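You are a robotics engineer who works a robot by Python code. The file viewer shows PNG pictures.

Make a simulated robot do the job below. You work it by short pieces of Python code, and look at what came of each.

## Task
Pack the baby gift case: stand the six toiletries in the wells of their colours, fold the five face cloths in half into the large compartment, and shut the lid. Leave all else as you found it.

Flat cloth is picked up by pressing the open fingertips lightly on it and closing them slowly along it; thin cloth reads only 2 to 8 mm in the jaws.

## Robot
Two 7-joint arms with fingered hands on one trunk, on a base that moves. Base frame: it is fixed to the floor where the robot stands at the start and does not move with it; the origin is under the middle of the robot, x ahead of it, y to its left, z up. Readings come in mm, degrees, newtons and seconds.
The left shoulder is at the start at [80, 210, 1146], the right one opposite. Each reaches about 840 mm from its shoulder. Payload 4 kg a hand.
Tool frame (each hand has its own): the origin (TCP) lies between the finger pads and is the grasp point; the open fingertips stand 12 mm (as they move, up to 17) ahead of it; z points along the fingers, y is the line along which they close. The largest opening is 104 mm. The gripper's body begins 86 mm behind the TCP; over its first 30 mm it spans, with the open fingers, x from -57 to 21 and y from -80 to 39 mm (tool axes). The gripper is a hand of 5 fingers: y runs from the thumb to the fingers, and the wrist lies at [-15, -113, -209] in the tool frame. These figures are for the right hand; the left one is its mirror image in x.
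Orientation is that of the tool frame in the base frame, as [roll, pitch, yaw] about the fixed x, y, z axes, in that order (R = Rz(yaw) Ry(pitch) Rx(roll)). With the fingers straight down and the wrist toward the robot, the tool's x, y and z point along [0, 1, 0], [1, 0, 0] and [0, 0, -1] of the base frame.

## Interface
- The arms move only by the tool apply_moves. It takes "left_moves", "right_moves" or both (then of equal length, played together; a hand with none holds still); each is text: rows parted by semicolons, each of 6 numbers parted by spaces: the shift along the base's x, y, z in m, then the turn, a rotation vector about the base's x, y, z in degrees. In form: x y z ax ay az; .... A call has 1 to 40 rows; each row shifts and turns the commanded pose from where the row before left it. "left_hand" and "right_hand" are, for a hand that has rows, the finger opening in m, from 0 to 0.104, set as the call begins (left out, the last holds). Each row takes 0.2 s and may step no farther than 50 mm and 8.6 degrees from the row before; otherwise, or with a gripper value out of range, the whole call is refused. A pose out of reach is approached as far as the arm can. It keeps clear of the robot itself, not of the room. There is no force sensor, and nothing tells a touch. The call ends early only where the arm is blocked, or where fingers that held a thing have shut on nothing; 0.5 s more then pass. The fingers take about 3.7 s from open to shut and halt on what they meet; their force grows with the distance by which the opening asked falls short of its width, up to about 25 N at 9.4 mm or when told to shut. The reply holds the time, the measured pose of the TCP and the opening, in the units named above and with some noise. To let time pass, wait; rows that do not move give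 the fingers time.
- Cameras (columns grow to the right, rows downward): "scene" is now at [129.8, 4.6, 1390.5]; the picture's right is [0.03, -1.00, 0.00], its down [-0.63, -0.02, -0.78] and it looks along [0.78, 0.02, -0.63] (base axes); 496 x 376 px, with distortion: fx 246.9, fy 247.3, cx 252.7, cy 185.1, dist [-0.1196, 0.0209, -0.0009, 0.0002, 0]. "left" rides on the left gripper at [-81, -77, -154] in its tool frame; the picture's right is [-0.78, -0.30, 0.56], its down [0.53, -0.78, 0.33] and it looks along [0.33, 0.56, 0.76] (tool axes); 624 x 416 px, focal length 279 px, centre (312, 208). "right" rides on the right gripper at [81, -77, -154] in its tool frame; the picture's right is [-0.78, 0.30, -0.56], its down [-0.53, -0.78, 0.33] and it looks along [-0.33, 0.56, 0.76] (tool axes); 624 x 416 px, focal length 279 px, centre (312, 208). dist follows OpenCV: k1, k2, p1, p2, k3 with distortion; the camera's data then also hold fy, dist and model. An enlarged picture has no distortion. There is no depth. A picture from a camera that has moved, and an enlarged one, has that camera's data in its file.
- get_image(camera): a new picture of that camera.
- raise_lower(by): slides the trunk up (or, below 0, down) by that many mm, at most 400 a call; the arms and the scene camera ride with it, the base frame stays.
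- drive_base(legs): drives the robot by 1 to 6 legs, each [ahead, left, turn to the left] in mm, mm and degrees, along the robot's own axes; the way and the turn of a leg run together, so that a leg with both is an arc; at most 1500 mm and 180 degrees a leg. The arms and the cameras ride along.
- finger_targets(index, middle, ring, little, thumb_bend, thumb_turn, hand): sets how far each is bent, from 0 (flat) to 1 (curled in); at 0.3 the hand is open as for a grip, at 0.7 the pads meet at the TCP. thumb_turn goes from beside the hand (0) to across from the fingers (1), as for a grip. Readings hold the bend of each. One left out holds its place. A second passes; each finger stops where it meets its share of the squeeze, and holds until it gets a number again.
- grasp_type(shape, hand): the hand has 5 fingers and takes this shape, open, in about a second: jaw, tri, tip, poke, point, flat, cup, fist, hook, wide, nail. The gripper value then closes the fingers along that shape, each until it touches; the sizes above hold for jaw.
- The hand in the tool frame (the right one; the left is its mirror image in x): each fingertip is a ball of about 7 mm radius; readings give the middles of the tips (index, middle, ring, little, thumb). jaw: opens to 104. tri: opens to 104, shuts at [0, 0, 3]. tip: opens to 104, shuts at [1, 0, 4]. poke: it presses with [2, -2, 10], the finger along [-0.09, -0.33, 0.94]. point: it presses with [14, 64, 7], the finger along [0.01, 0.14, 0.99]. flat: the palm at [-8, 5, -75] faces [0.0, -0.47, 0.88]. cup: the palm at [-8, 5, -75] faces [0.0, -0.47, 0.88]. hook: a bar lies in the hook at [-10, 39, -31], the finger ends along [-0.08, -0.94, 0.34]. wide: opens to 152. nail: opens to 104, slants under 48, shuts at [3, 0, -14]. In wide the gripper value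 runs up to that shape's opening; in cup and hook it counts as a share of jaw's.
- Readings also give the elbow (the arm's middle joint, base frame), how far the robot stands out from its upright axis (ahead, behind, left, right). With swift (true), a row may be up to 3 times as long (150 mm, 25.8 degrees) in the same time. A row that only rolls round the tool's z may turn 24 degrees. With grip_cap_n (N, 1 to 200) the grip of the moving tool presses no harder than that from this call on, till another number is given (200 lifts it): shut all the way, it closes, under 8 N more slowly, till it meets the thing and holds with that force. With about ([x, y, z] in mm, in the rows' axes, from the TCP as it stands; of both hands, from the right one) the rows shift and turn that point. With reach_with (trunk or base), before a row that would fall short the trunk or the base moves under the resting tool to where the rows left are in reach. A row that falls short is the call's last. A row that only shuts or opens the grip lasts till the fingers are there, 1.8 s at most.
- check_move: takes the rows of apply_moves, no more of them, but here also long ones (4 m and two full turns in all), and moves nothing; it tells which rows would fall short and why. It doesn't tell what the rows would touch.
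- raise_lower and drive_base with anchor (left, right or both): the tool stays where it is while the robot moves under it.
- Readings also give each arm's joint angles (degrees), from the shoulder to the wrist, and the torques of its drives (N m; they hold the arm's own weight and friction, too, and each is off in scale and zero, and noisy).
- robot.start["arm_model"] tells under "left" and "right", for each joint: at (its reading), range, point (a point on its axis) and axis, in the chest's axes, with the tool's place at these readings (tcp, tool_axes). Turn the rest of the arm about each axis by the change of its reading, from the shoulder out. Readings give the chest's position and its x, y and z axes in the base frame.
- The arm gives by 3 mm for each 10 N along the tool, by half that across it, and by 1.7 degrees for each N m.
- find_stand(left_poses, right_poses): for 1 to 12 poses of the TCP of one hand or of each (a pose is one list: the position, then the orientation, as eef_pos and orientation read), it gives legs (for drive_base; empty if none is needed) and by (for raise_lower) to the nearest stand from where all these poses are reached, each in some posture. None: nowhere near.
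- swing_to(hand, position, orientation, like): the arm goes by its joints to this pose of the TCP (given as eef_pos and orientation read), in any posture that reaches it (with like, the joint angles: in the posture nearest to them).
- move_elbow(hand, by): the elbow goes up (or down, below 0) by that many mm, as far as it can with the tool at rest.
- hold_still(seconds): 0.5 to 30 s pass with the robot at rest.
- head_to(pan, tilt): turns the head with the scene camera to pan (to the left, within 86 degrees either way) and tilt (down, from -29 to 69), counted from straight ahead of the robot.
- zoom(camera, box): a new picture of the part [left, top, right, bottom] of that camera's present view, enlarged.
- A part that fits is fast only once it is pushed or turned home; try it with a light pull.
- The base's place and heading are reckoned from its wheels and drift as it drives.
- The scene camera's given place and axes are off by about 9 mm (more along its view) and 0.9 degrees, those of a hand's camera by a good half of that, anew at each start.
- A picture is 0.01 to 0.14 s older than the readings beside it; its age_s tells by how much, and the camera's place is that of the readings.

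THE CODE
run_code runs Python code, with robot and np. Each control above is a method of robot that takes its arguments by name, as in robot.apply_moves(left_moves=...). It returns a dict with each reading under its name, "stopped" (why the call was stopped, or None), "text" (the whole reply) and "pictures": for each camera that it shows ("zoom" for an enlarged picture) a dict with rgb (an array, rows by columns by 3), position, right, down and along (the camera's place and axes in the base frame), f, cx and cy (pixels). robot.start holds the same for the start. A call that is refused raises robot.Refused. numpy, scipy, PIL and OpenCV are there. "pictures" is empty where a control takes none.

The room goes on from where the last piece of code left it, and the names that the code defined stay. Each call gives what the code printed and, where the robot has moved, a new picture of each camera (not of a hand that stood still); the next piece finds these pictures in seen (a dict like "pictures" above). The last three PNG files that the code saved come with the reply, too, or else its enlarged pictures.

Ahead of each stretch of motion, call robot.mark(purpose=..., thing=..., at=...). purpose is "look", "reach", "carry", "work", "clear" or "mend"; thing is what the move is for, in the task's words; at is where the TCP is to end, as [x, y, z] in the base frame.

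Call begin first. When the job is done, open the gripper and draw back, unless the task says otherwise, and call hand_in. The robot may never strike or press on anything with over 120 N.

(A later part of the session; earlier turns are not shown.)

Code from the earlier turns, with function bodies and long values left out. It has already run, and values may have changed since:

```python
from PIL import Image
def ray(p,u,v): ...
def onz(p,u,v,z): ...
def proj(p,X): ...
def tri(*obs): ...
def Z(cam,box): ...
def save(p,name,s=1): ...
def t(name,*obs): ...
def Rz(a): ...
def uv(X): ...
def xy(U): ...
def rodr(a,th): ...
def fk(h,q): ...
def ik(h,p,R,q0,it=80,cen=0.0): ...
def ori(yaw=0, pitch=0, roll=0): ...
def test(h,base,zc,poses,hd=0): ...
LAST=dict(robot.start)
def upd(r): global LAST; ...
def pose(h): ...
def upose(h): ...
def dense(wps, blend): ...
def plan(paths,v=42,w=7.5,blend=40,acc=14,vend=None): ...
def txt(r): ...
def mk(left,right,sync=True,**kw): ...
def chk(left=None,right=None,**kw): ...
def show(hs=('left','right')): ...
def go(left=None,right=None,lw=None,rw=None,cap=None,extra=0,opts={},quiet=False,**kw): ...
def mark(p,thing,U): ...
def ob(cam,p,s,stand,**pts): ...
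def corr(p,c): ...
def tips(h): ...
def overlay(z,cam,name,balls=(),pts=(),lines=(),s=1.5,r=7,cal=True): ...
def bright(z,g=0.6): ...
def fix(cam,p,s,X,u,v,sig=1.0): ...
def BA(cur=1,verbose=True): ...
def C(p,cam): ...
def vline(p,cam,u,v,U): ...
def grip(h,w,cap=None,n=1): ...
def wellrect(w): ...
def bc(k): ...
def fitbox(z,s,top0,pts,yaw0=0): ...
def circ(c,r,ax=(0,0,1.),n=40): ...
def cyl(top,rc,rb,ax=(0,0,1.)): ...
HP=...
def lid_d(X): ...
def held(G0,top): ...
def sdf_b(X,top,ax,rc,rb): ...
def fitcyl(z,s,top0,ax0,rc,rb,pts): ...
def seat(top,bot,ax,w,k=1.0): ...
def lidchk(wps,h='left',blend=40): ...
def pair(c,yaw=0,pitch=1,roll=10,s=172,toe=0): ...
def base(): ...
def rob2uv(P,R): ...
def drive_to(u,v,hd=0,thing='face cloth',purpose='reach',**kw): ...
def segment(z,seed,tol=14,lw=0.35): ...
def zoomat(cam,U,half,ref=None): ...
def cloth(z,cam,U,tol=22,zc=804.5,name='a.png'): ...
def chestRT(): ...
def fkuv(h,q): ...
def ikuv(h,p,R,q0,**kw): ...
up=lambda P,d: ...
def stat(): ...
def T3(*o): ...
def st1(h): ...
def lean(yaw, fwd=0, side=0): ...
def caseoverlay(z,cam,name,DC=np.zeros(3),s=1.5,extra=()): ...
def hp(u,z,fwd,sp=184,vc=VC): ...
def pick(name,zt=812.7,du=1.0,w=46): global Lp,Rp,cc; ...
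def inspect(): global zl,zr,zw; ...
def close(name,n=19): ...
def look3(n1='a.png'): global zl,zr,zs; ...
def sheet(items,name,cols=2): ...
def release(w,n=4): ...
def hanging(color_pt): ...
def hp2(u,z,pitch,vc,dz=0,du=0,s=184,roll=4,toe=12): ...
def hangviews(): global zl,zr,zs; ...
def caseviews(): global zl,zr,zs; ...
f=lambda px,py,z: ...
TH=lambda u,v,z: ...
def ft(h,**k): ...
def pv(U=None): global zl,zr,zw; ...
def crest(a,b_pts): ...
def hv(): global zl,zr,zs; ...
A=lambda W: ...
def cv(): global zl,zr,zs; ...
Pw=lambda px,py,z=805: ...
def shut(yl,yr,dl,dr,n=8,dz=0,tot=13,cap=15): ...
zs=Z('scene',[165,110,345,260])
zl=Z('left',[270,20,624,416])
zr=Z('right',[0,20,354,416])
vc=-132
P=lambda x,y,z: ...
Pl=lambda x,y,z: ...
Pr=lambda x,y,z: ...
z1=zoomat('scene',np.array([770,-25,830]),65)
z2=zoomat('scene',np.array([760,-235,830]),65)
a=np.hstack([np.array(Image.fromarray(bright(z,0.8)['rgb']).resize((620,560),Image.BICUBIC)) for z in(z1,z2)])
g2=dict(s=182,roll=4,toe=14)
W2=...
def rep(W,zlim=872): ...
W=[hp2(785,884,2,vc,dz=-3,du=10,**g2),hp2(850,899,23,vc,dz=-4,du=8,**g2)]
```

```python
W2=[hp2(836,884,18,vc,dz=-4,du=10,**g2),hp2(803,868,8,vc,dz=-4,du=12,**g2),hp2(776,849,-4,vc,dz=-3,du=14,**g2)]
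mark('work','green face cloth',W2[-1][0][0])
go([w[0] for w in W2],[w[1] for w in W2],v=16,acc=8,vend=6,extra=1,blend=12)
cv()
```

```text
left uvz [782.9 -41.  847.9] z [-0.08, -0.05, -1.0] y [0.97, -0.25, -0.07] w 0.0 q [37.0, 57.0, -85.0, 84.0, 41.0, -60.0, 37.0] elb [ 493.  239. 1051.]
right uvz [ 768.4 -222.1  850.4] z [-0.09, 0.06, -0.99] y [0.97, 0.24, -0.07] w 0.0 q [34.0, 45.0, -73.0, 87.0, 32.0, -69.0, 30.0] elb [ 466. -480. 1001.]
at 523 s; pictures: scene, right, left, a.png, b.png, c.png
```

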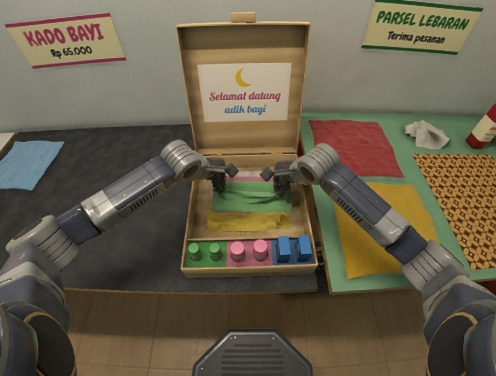

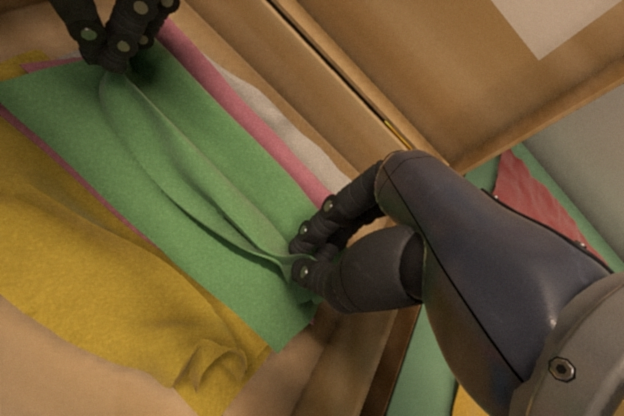

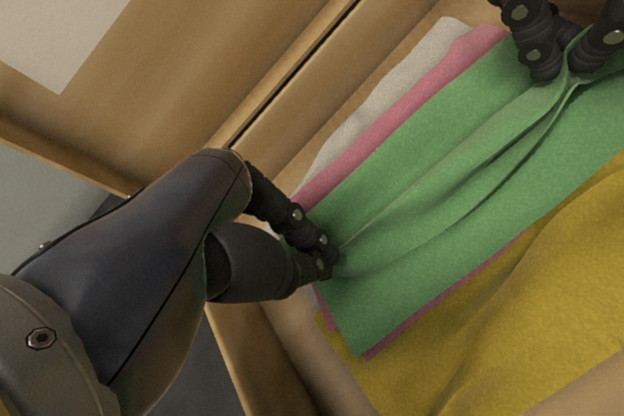

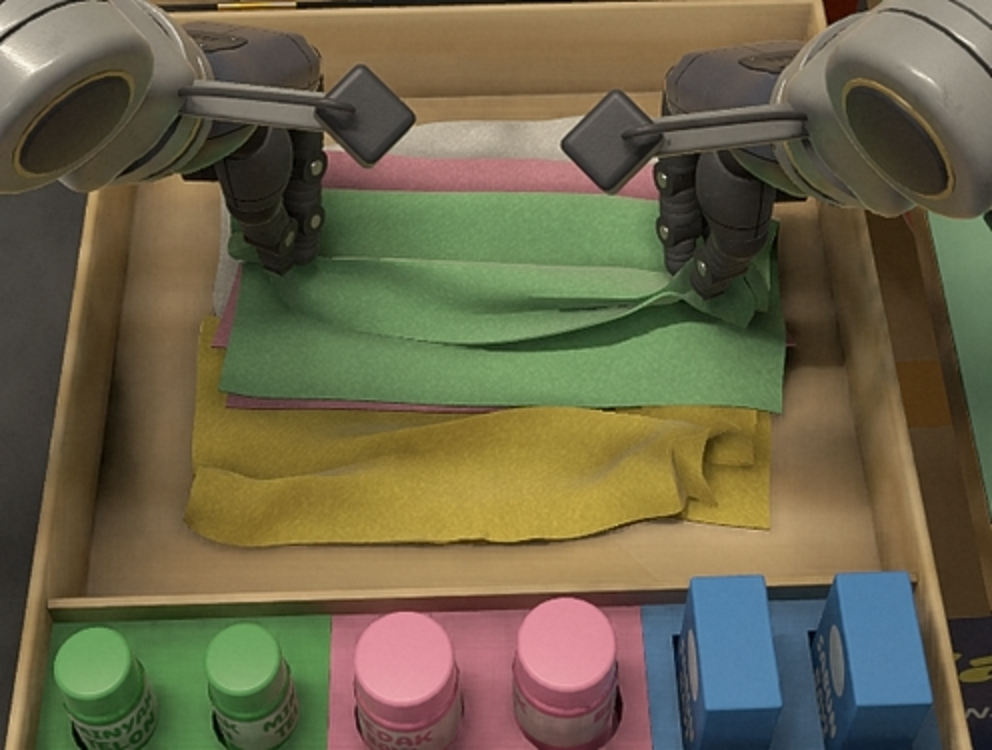

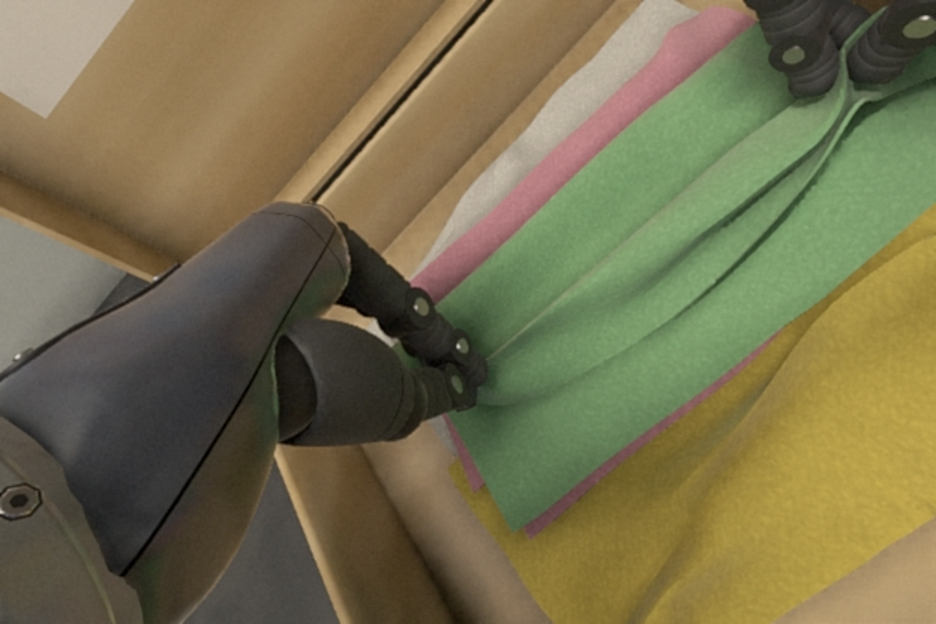

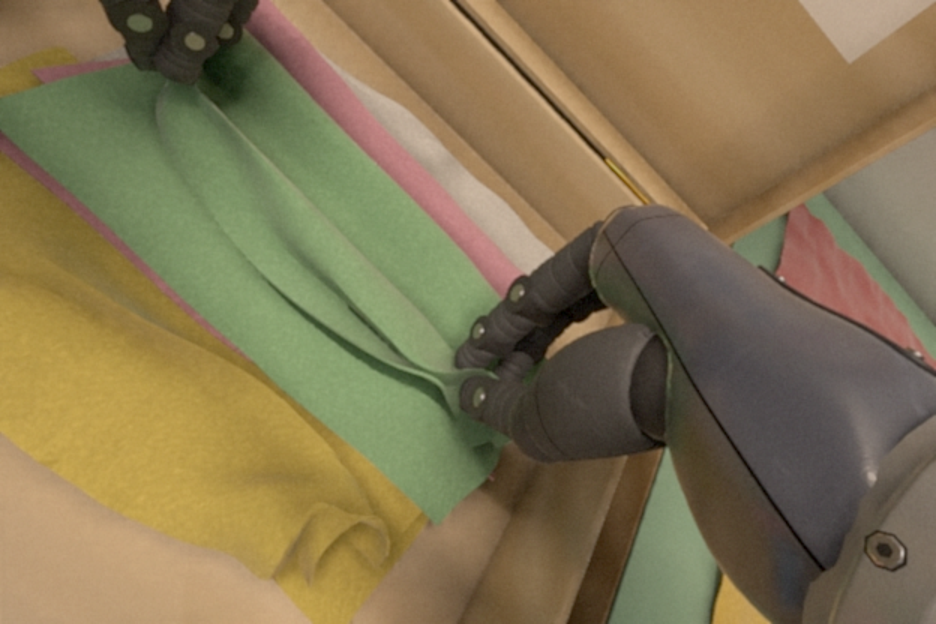

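```python
W2=[hp2(776,861,-10,vc,dz=5,du=15,**g2),hp2(773,860,-21,vc,dz=7,du=16,**g2)]
rep(W2);chk([w[0] for w in W2],[w[1] for w in W2])
mark('work','green face cloth',W2[-1][0][0])
go([w[0] for w in W2],[w[1] for w in W2],v=16,w=5,acc=8,vend=6,extra=1,blend=6)
cv()
```

```text
left [784. -41. 864.] low v (-60.0, -31.0) | right [ 768. -223.  858.] low v (-251.0, -204.0) | cams 73.0
left [781. -41. 864.] low v (-60.0, -14.0) | right [ 765. -223.  856.] low v (-267.0, -191.0) | cams 59.0
5 rows: every row is in reach
left fingertips at the last pose, as now bent (base frame): [[739.0, 242.0, 862.0], [745.0, 257.0, 855.0], [757.0, 283.0, 925.0], [756.0, 295.0, 928.0], [735.0, 251.0, 862.0]]
right fingertips at the last pose, as now bent (base frame): [[791.0, 85.0, 851.0], [803.0, 71.0, 851.0], [827.0, 64.0, 918.0], [835.0, 54.0, 921.0], [787.0, 72.0, 856.0]]
left uvz [781.3 -41.1 864. ] z [-0.36, 0.03, -0.93] y [0.9, -0.25, -0.35] w 0.0 q [25.0, 65.0, -79.0, 69.0, 59.0, -75.0, 28.0] elb [ 541.  207. 1087.]
right uvz [ 765.7 -223.2  857. ] z [-0.36, -0.03, -0.93] y [0.9, 0.25, -0.36] w 0.0 q [23.0, 56.0, -68.0, 72.0, 47.0, -81.0, 26.0] elb [ 521. -461. 1042.]
at 525 s; pictures: scene, right, left, a.png, b.png, c.png
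```

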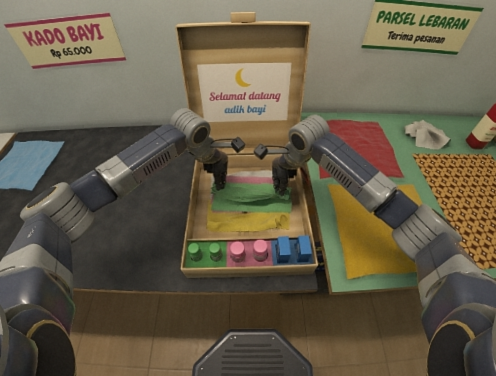

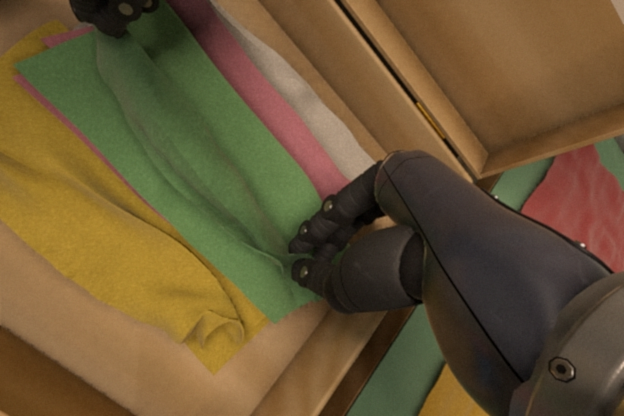

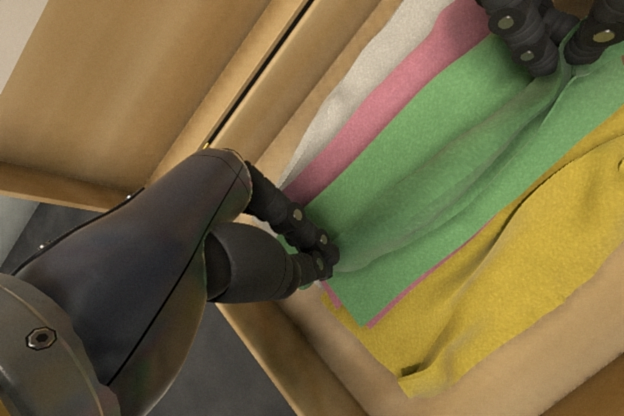

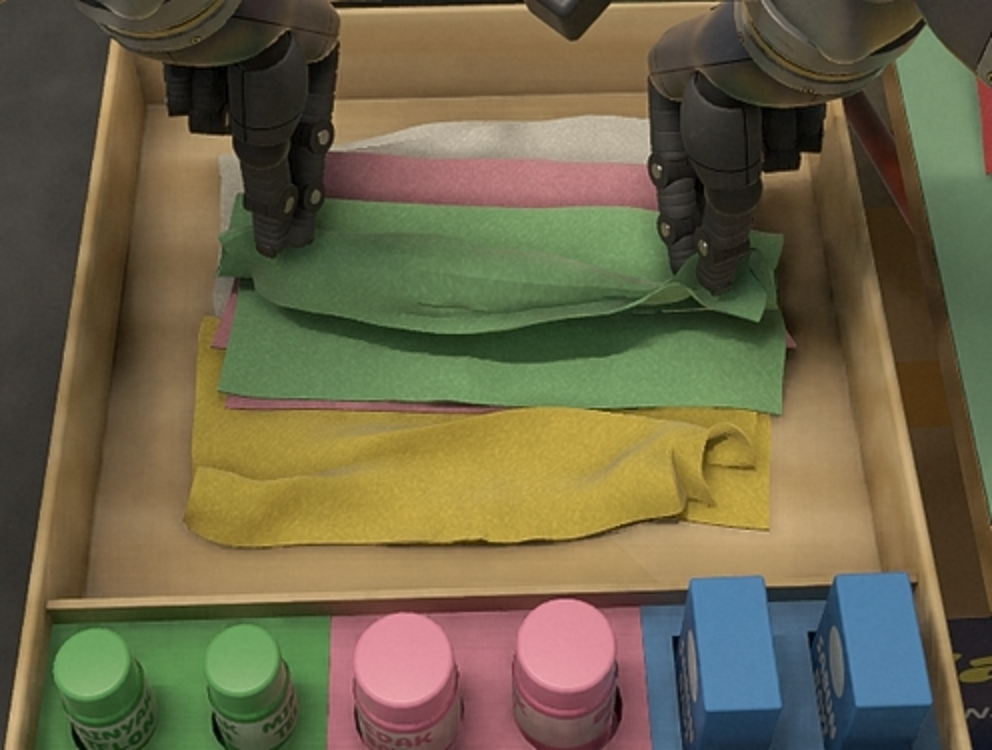

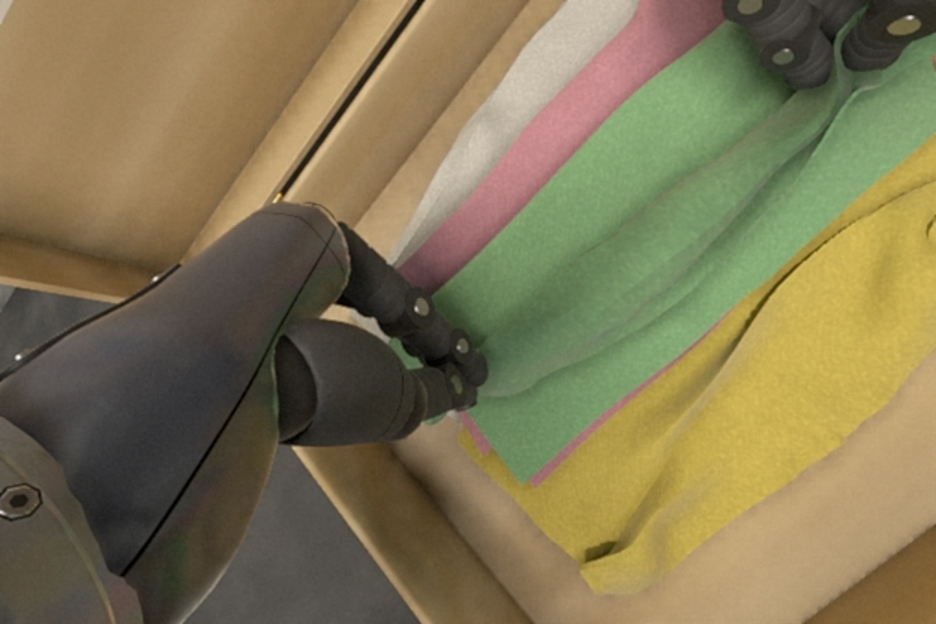

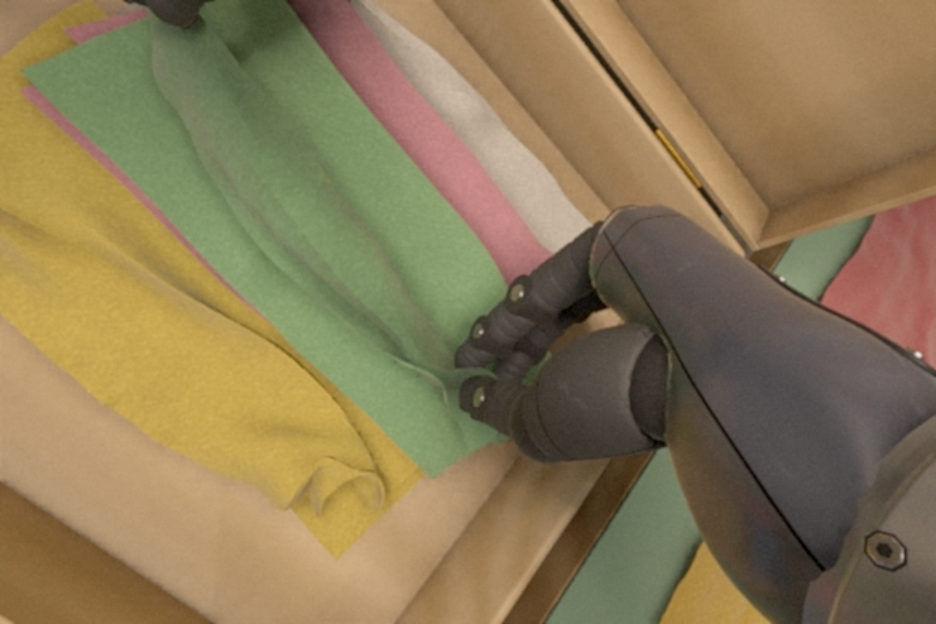

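```python
z1=zoomat('scene',np.array([775,-35,835]),42);save(bright(z1,0.7),'a.png',2)
z2=Z('left',[375,200,515,330]);save(bright(z2,0.7),'b.png',1.5)
z3=Z('right',[10,0,150,110]);save(bright(z3,0.6),'c.png',1.5)
P=lambda x,y,z:uv(onz(C(zs,'scene'),x/2,y/2,z)).round(0)
print('fold',P(237,195,820),P(450,205,822),P(783,236,818),'top edge',P(450,333,835),P(760,322,840))
```

```text
fold [830. -13. 820.] [ 822. -111.  822.] [ 806. -262.  818.] top edge [ 743. -113.  835.] [ 745. -243.  840.]
at 525 s; pictures: a.png, b.png, c.png
```

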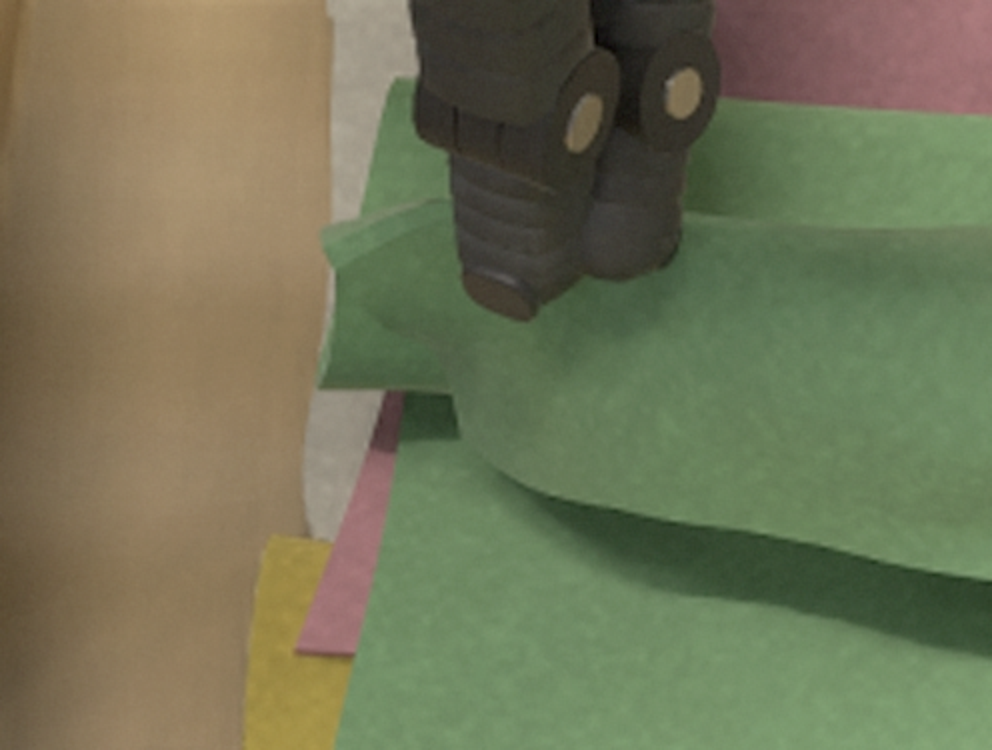

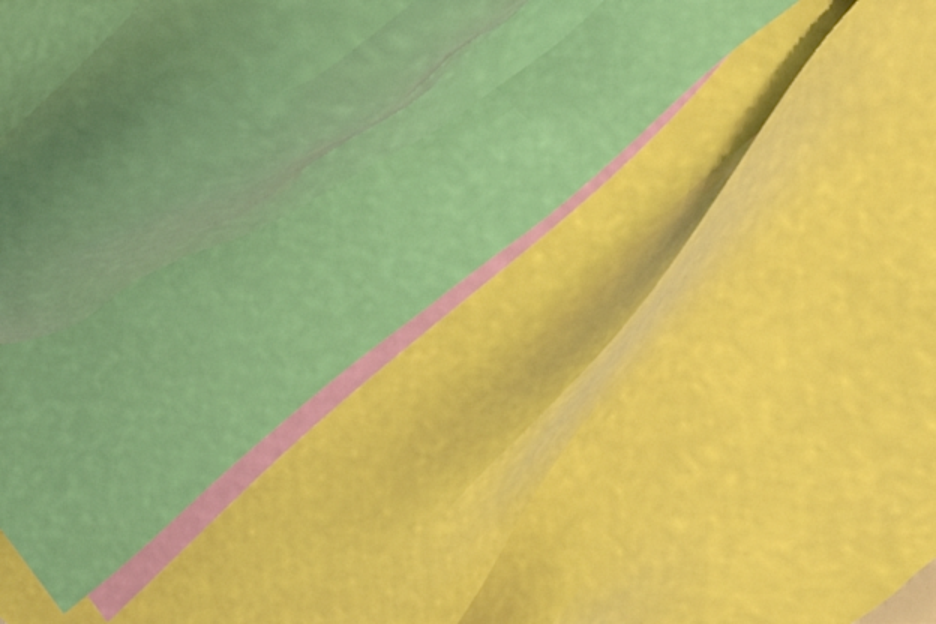

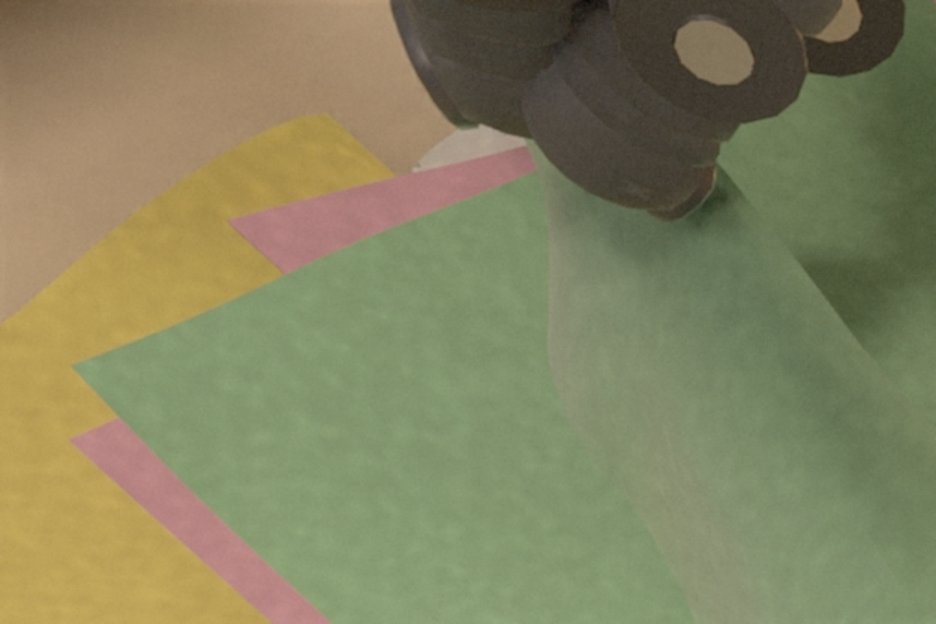

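```python
W=[hp2(800,884,-4,vc,dz=2,du=12,**g2),hp2(843,902,18,vc,dz=-2,du=6,**g2)]
mark('mend','green face cloth',W[-1][0][0])
go([w[0] for w in W],[w[1] for w in W],v=22,acc=8,vend=8,extra=1,blend=20)
cv()
```

```text
left uvz [845.6 -40.7 900.7] z [0.28, -0.14, -0.95] y [0.93, -0.21, 0.3] w 0.0 q [40.0, 54.0, -83.0, 87.0, 23.0, -46.0, 43.0] elb [ 475.  242. 1035.]
right uvz [ 839.9 -223.5  902.8] z [0.28, 0.14, -0.95] y [0.93, 0.21, 0.3] w 0.0 q [36.0, 44.0, -71.0, 88.0, 19.0, -51.0, 32.0] elb [ 456. -482.  993.]
at 527 s; pictures: scene, right, left, a.png, b.png, c.png
```

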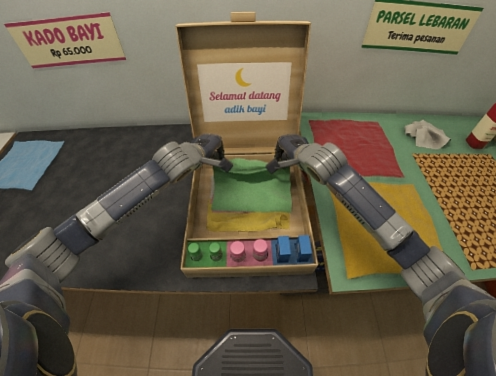

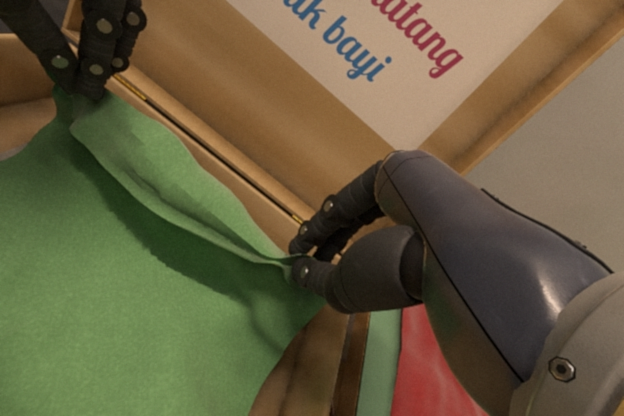

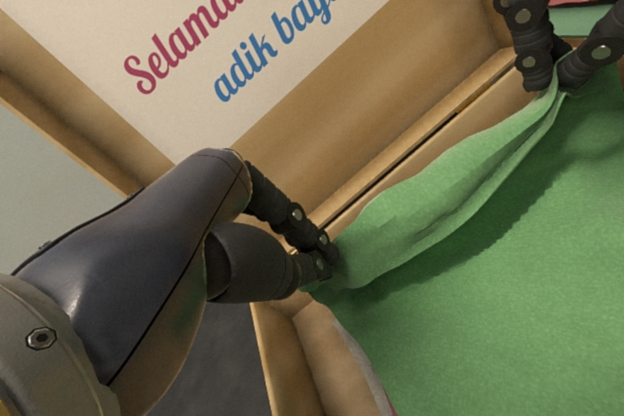

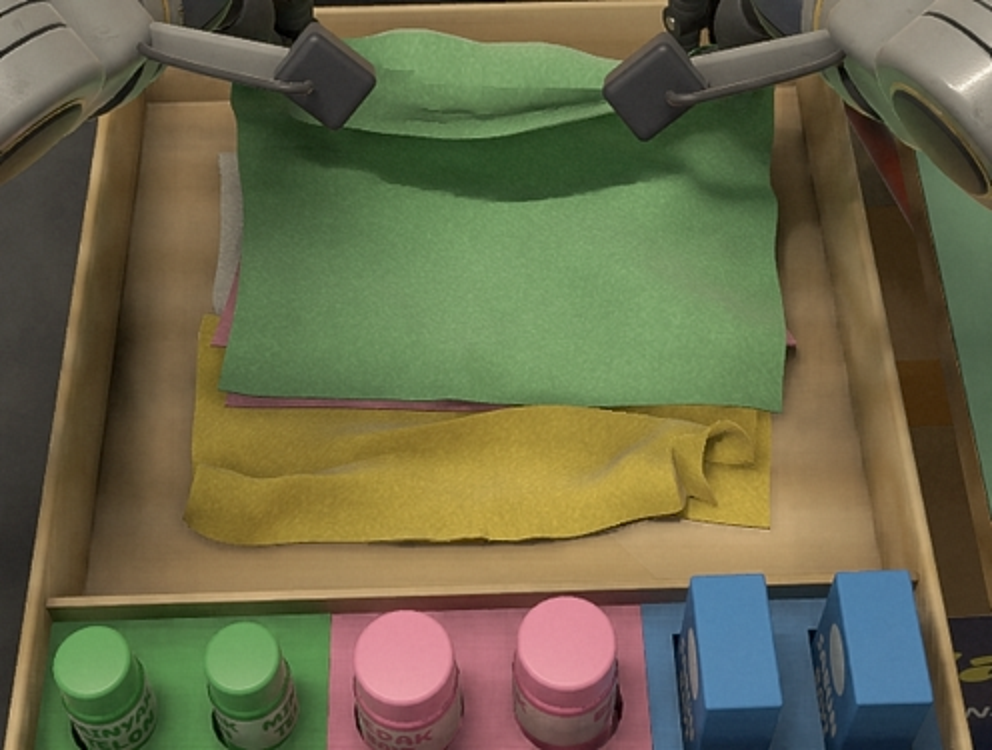

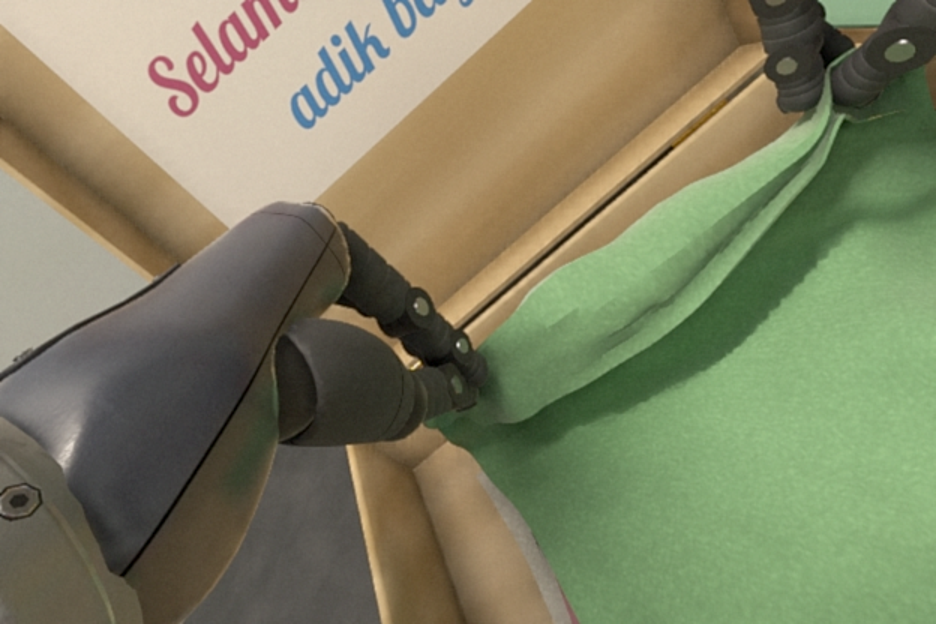

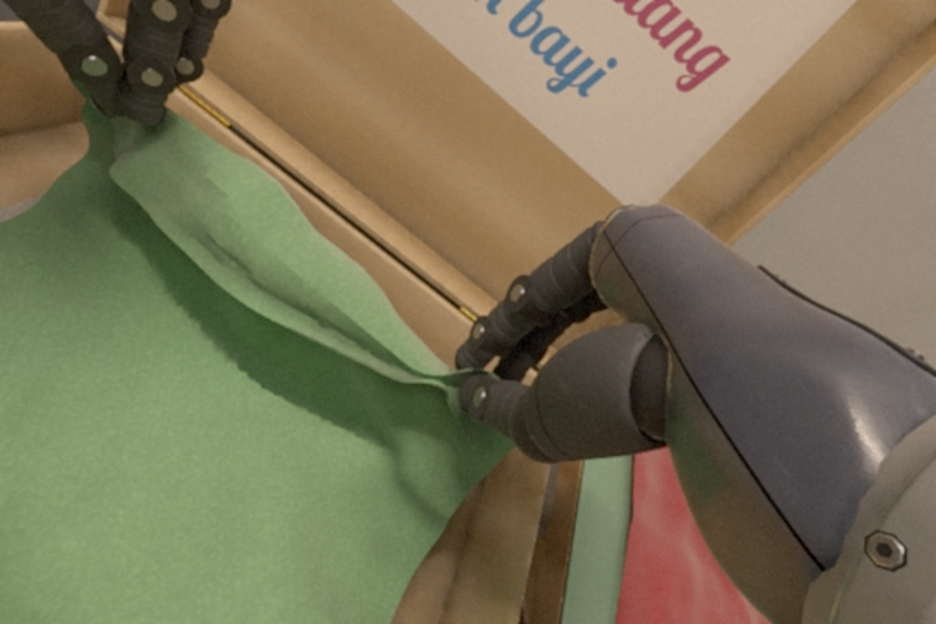

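```python
z1=zoomat('scene',np.array([835,-35,875]),42);save(bright(z1,0.6),'a.png',2)
z2=Z('left',[290,220,400,320]);save(bright(z2,0.6),'b.png',1.5)
z3=Z('right',[30,50,140,150]);save(bright(z3,0.5),'c.png',1.5)
print(LAST['left_fingertips'])
```

```text
[[-8.6, -1.6, 3.0], [6.4, 6.5, 6.7], [24.7, -4.3, -65.8], [36.2, -5.6, -70.1], [1.0, -5.0, 4.1]]
at 527 s; pictures: a.png, b.png, c.png
```

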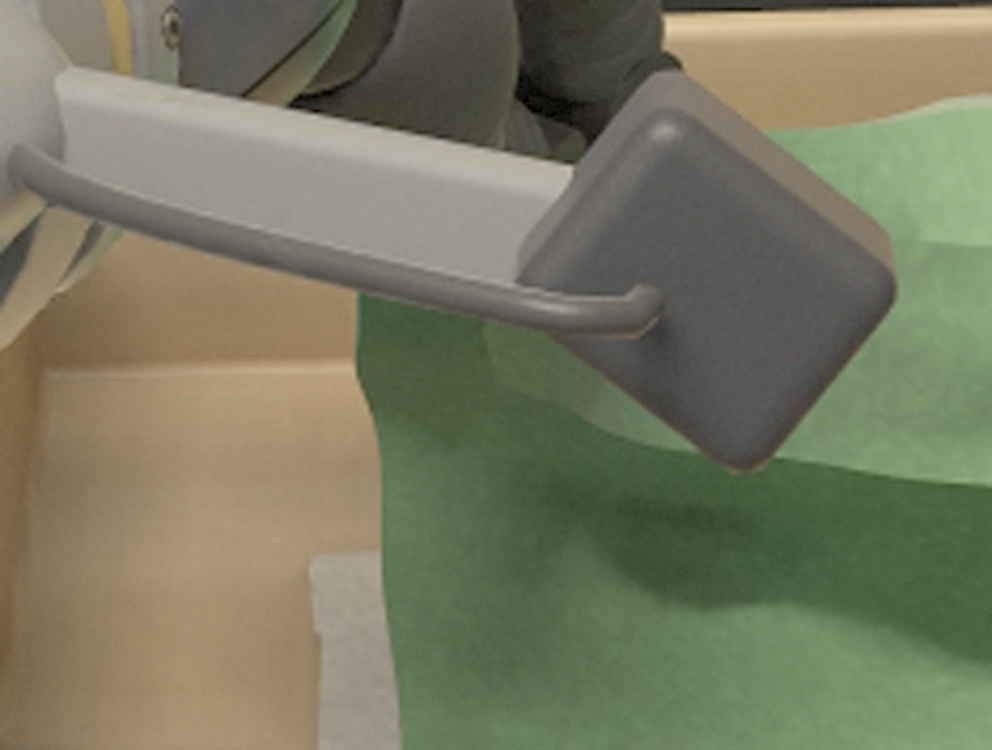

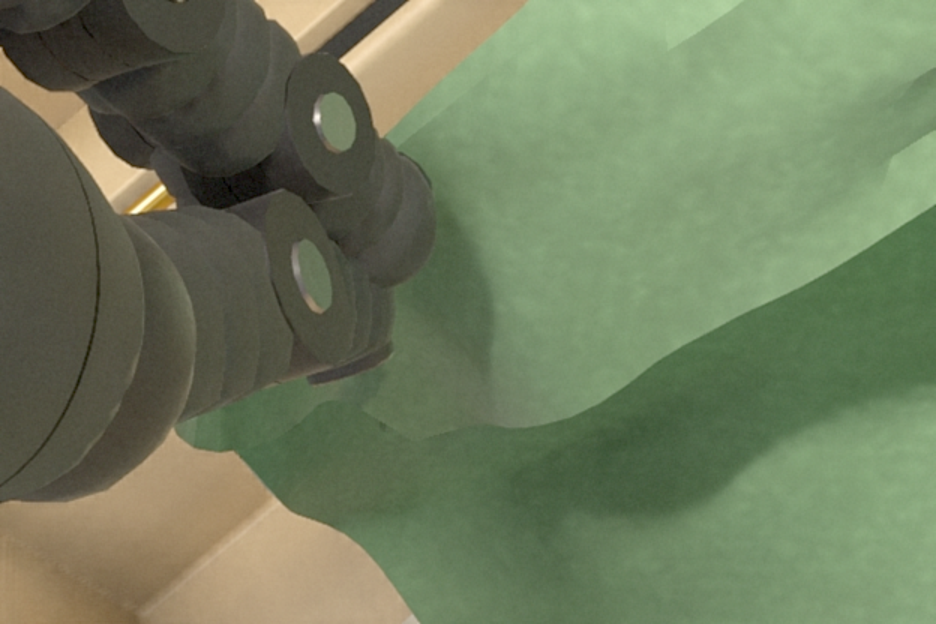

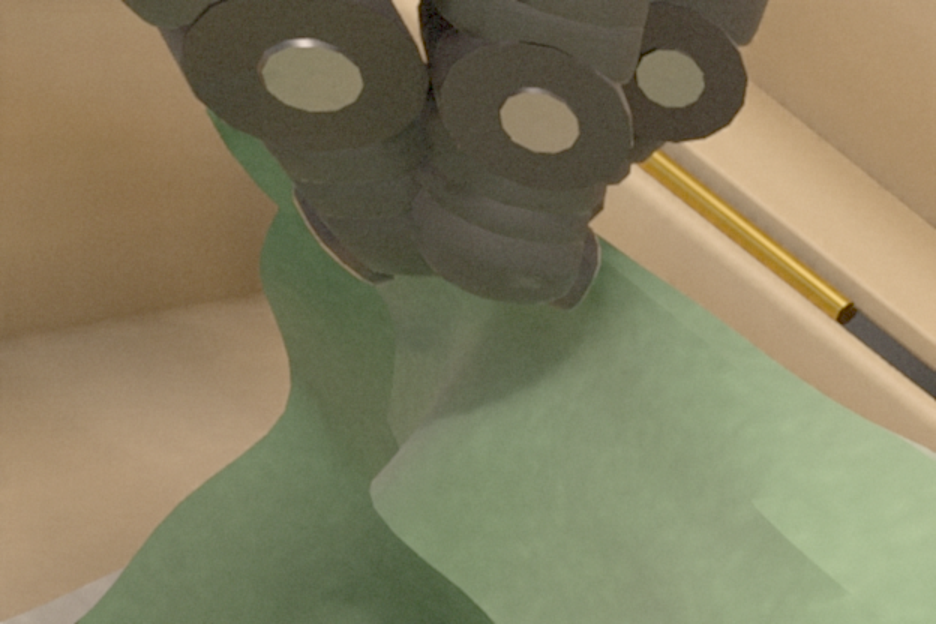

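```python
print('corner low',T3((z1,'scene',2,497,390),(z2,'left',1.5,365,408),(z3,'right',1.5,390,415)))
print('corner low2',T3((z1,'scene',2,560,405),(z2,'left',1.5,415,440),(z3,'right',1.5,400,440)))
print('edge pt',T3((z1,'scene',2,640,445),(z2,'left',1.5,540,425),(z3,'right',1.5,372,492)))
print(uv(tips('left')[0]),uv(tips('left')[1]),uv(tips('left')[4]))
z4=Z('left',[315,265,375,305]);q=z4['rgb'].astype(float);q=(q-q.mean((0,1)))*3+128;save(np.clip(q,0,255).astype(np.uint8),'b.png',1.5)
```

```text
corner low (array([854.5, -28.1, 855.2]), [3.1, 4.9, 1.8])
corner low2 (array([847.9, -34.5, 857.7]), [3.3, 3.7, 0.5])
edge pt (array([833.3, -48. , 866.2]), [1.4, 1.2, 0.3])
[842.8 -49.1 897.9] [855.  -36.8 895.9] [842.3 -39.3 895.2]
at 527 s; pictures: b.png
```

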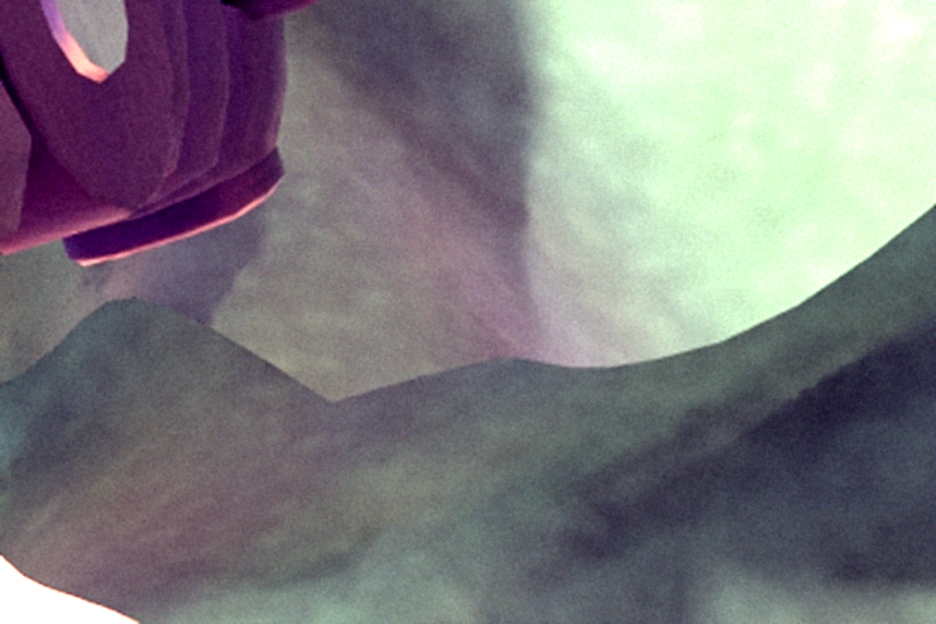

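```python
def hw(ul,zl_,pl,ur,zr_,pr,vl=-39,vr=-223,roll=4,toe=14):
    return (np.array([ul,vl,zl_],float),ori(-toe,pl,-roll)),(np.array([ur,vr,zr_],float),ori(toe,pr,roll))
W2=[hw(834,889,12,825,885,12),hw(804,879,-3,794,867,2),hw(777,867,-16,769,853,-8,vl=-37,vr=-221),hw(777,854,-15,761,845,-11,vl=-39)]
rep(W2)
mark('work','green face cloth',W2[-1][0][0])
go([w[0] for w in W2],[w[1] for w in W2],v=15,w=6,acc=8,vend=5,extra=1,blend=[10,10,4])
cv()
```

```text
left [834. -39. 889.] low v None | right [ 825. -223.  885.] low v None | cams 98.0
left [804. -39. 879.] low v None | right [ 794. -223.  867.] low v (-233.0, -204.0) | cams 90.0
left [777. -37. 867.] low v (-56.0, -39.0) | right [ 769. -221.  853.] low v (-250.0, -202.0) | cams 80.0
left [777. -39. 854.] low v (-58.0, 6.0) | right [ 761. -223.  845.] low v (-268.0, -193.0) | cams 76.0
left uvz [777.5 -39.4 854.1] z [-0.27, -0.0, -0.96] y [0.93, -0.25, -0.26] w 0.0 q [30.0, 63.0, -83.0, 76.0, 54.0, -69.0, 32.0] elb [ 524.  225. 1078.]
right uvz [ 761.1 -222.8  844.5] z [-0.2, 0.03, -0.98] y [0.95, 0.24, -0.19] w 0.0 q [31.0, 48.0, -72.0, 83.0, 37.0, -74.0, 29.0] elb [ 483. -475. 1012.]
at 529 s; pictures: scene, right, left, a.png, b.png, c.png
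```

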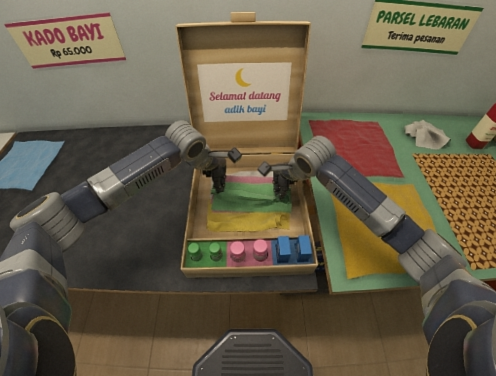

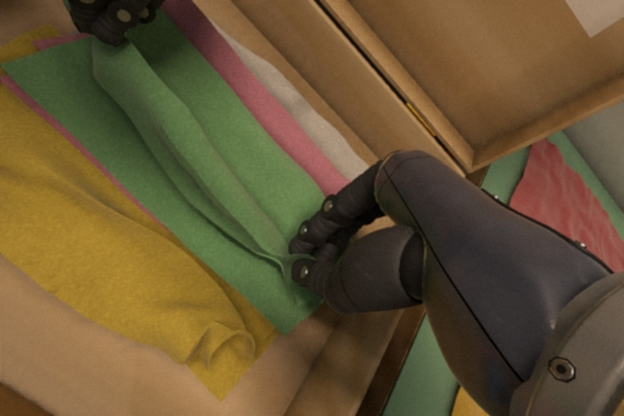

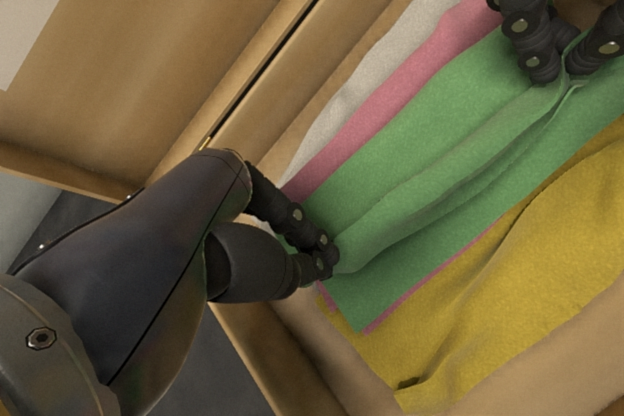

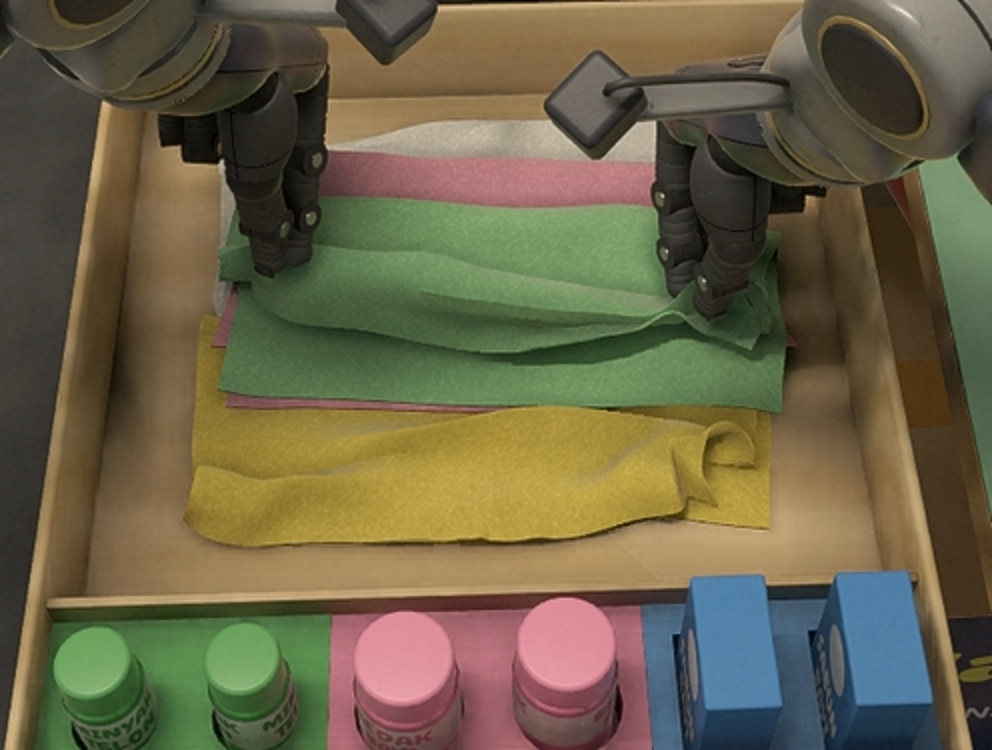

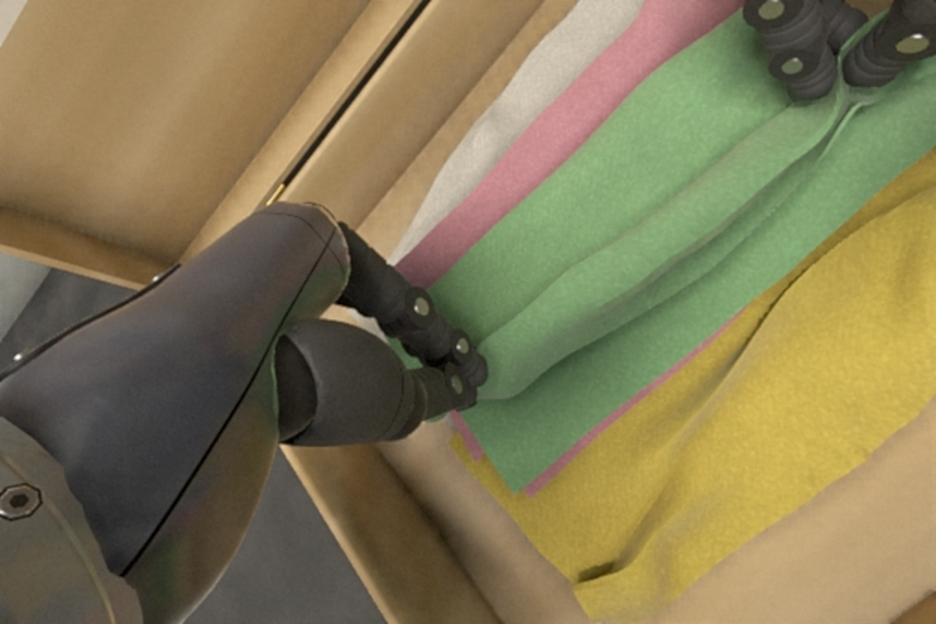

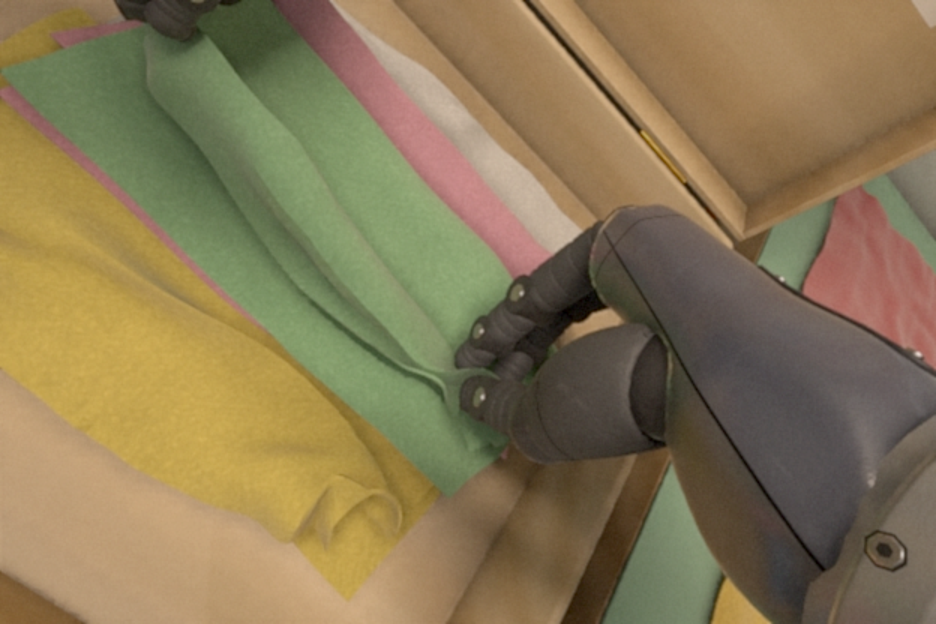

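```python
z1=zoomat('scene',np.array([790,-25,830]),50);z1b=zoomat('scene',np.array([775,-240,830]),50)
a=np.hstack([np.array(Image.fromarray(bright(z,0.7)['rgb']).resize((z['rgb'].shape[1]*3//2,z['rgb'].shape[0]*3//2),Image.BICUBIC)) for z in(z1,z1b)]) if z1['rgb'].shape[0]==z1b['rgb'].shape[0] else None
print(z1['rgb'].shape,z1b['rgb'].shape);save(a,'a.png')
z2=Z('left',[250,170,400,310]);save(bright(z2,0.6),'b.png',1.5)
z3=Z('right',[250,180,400,320]);save(bright(z3,0.5),'c.png',1.5)
```

```text
(375, 496, 3) (375, 496, 3)
at 529 s; pictures: a.png, b.png, c.png
```

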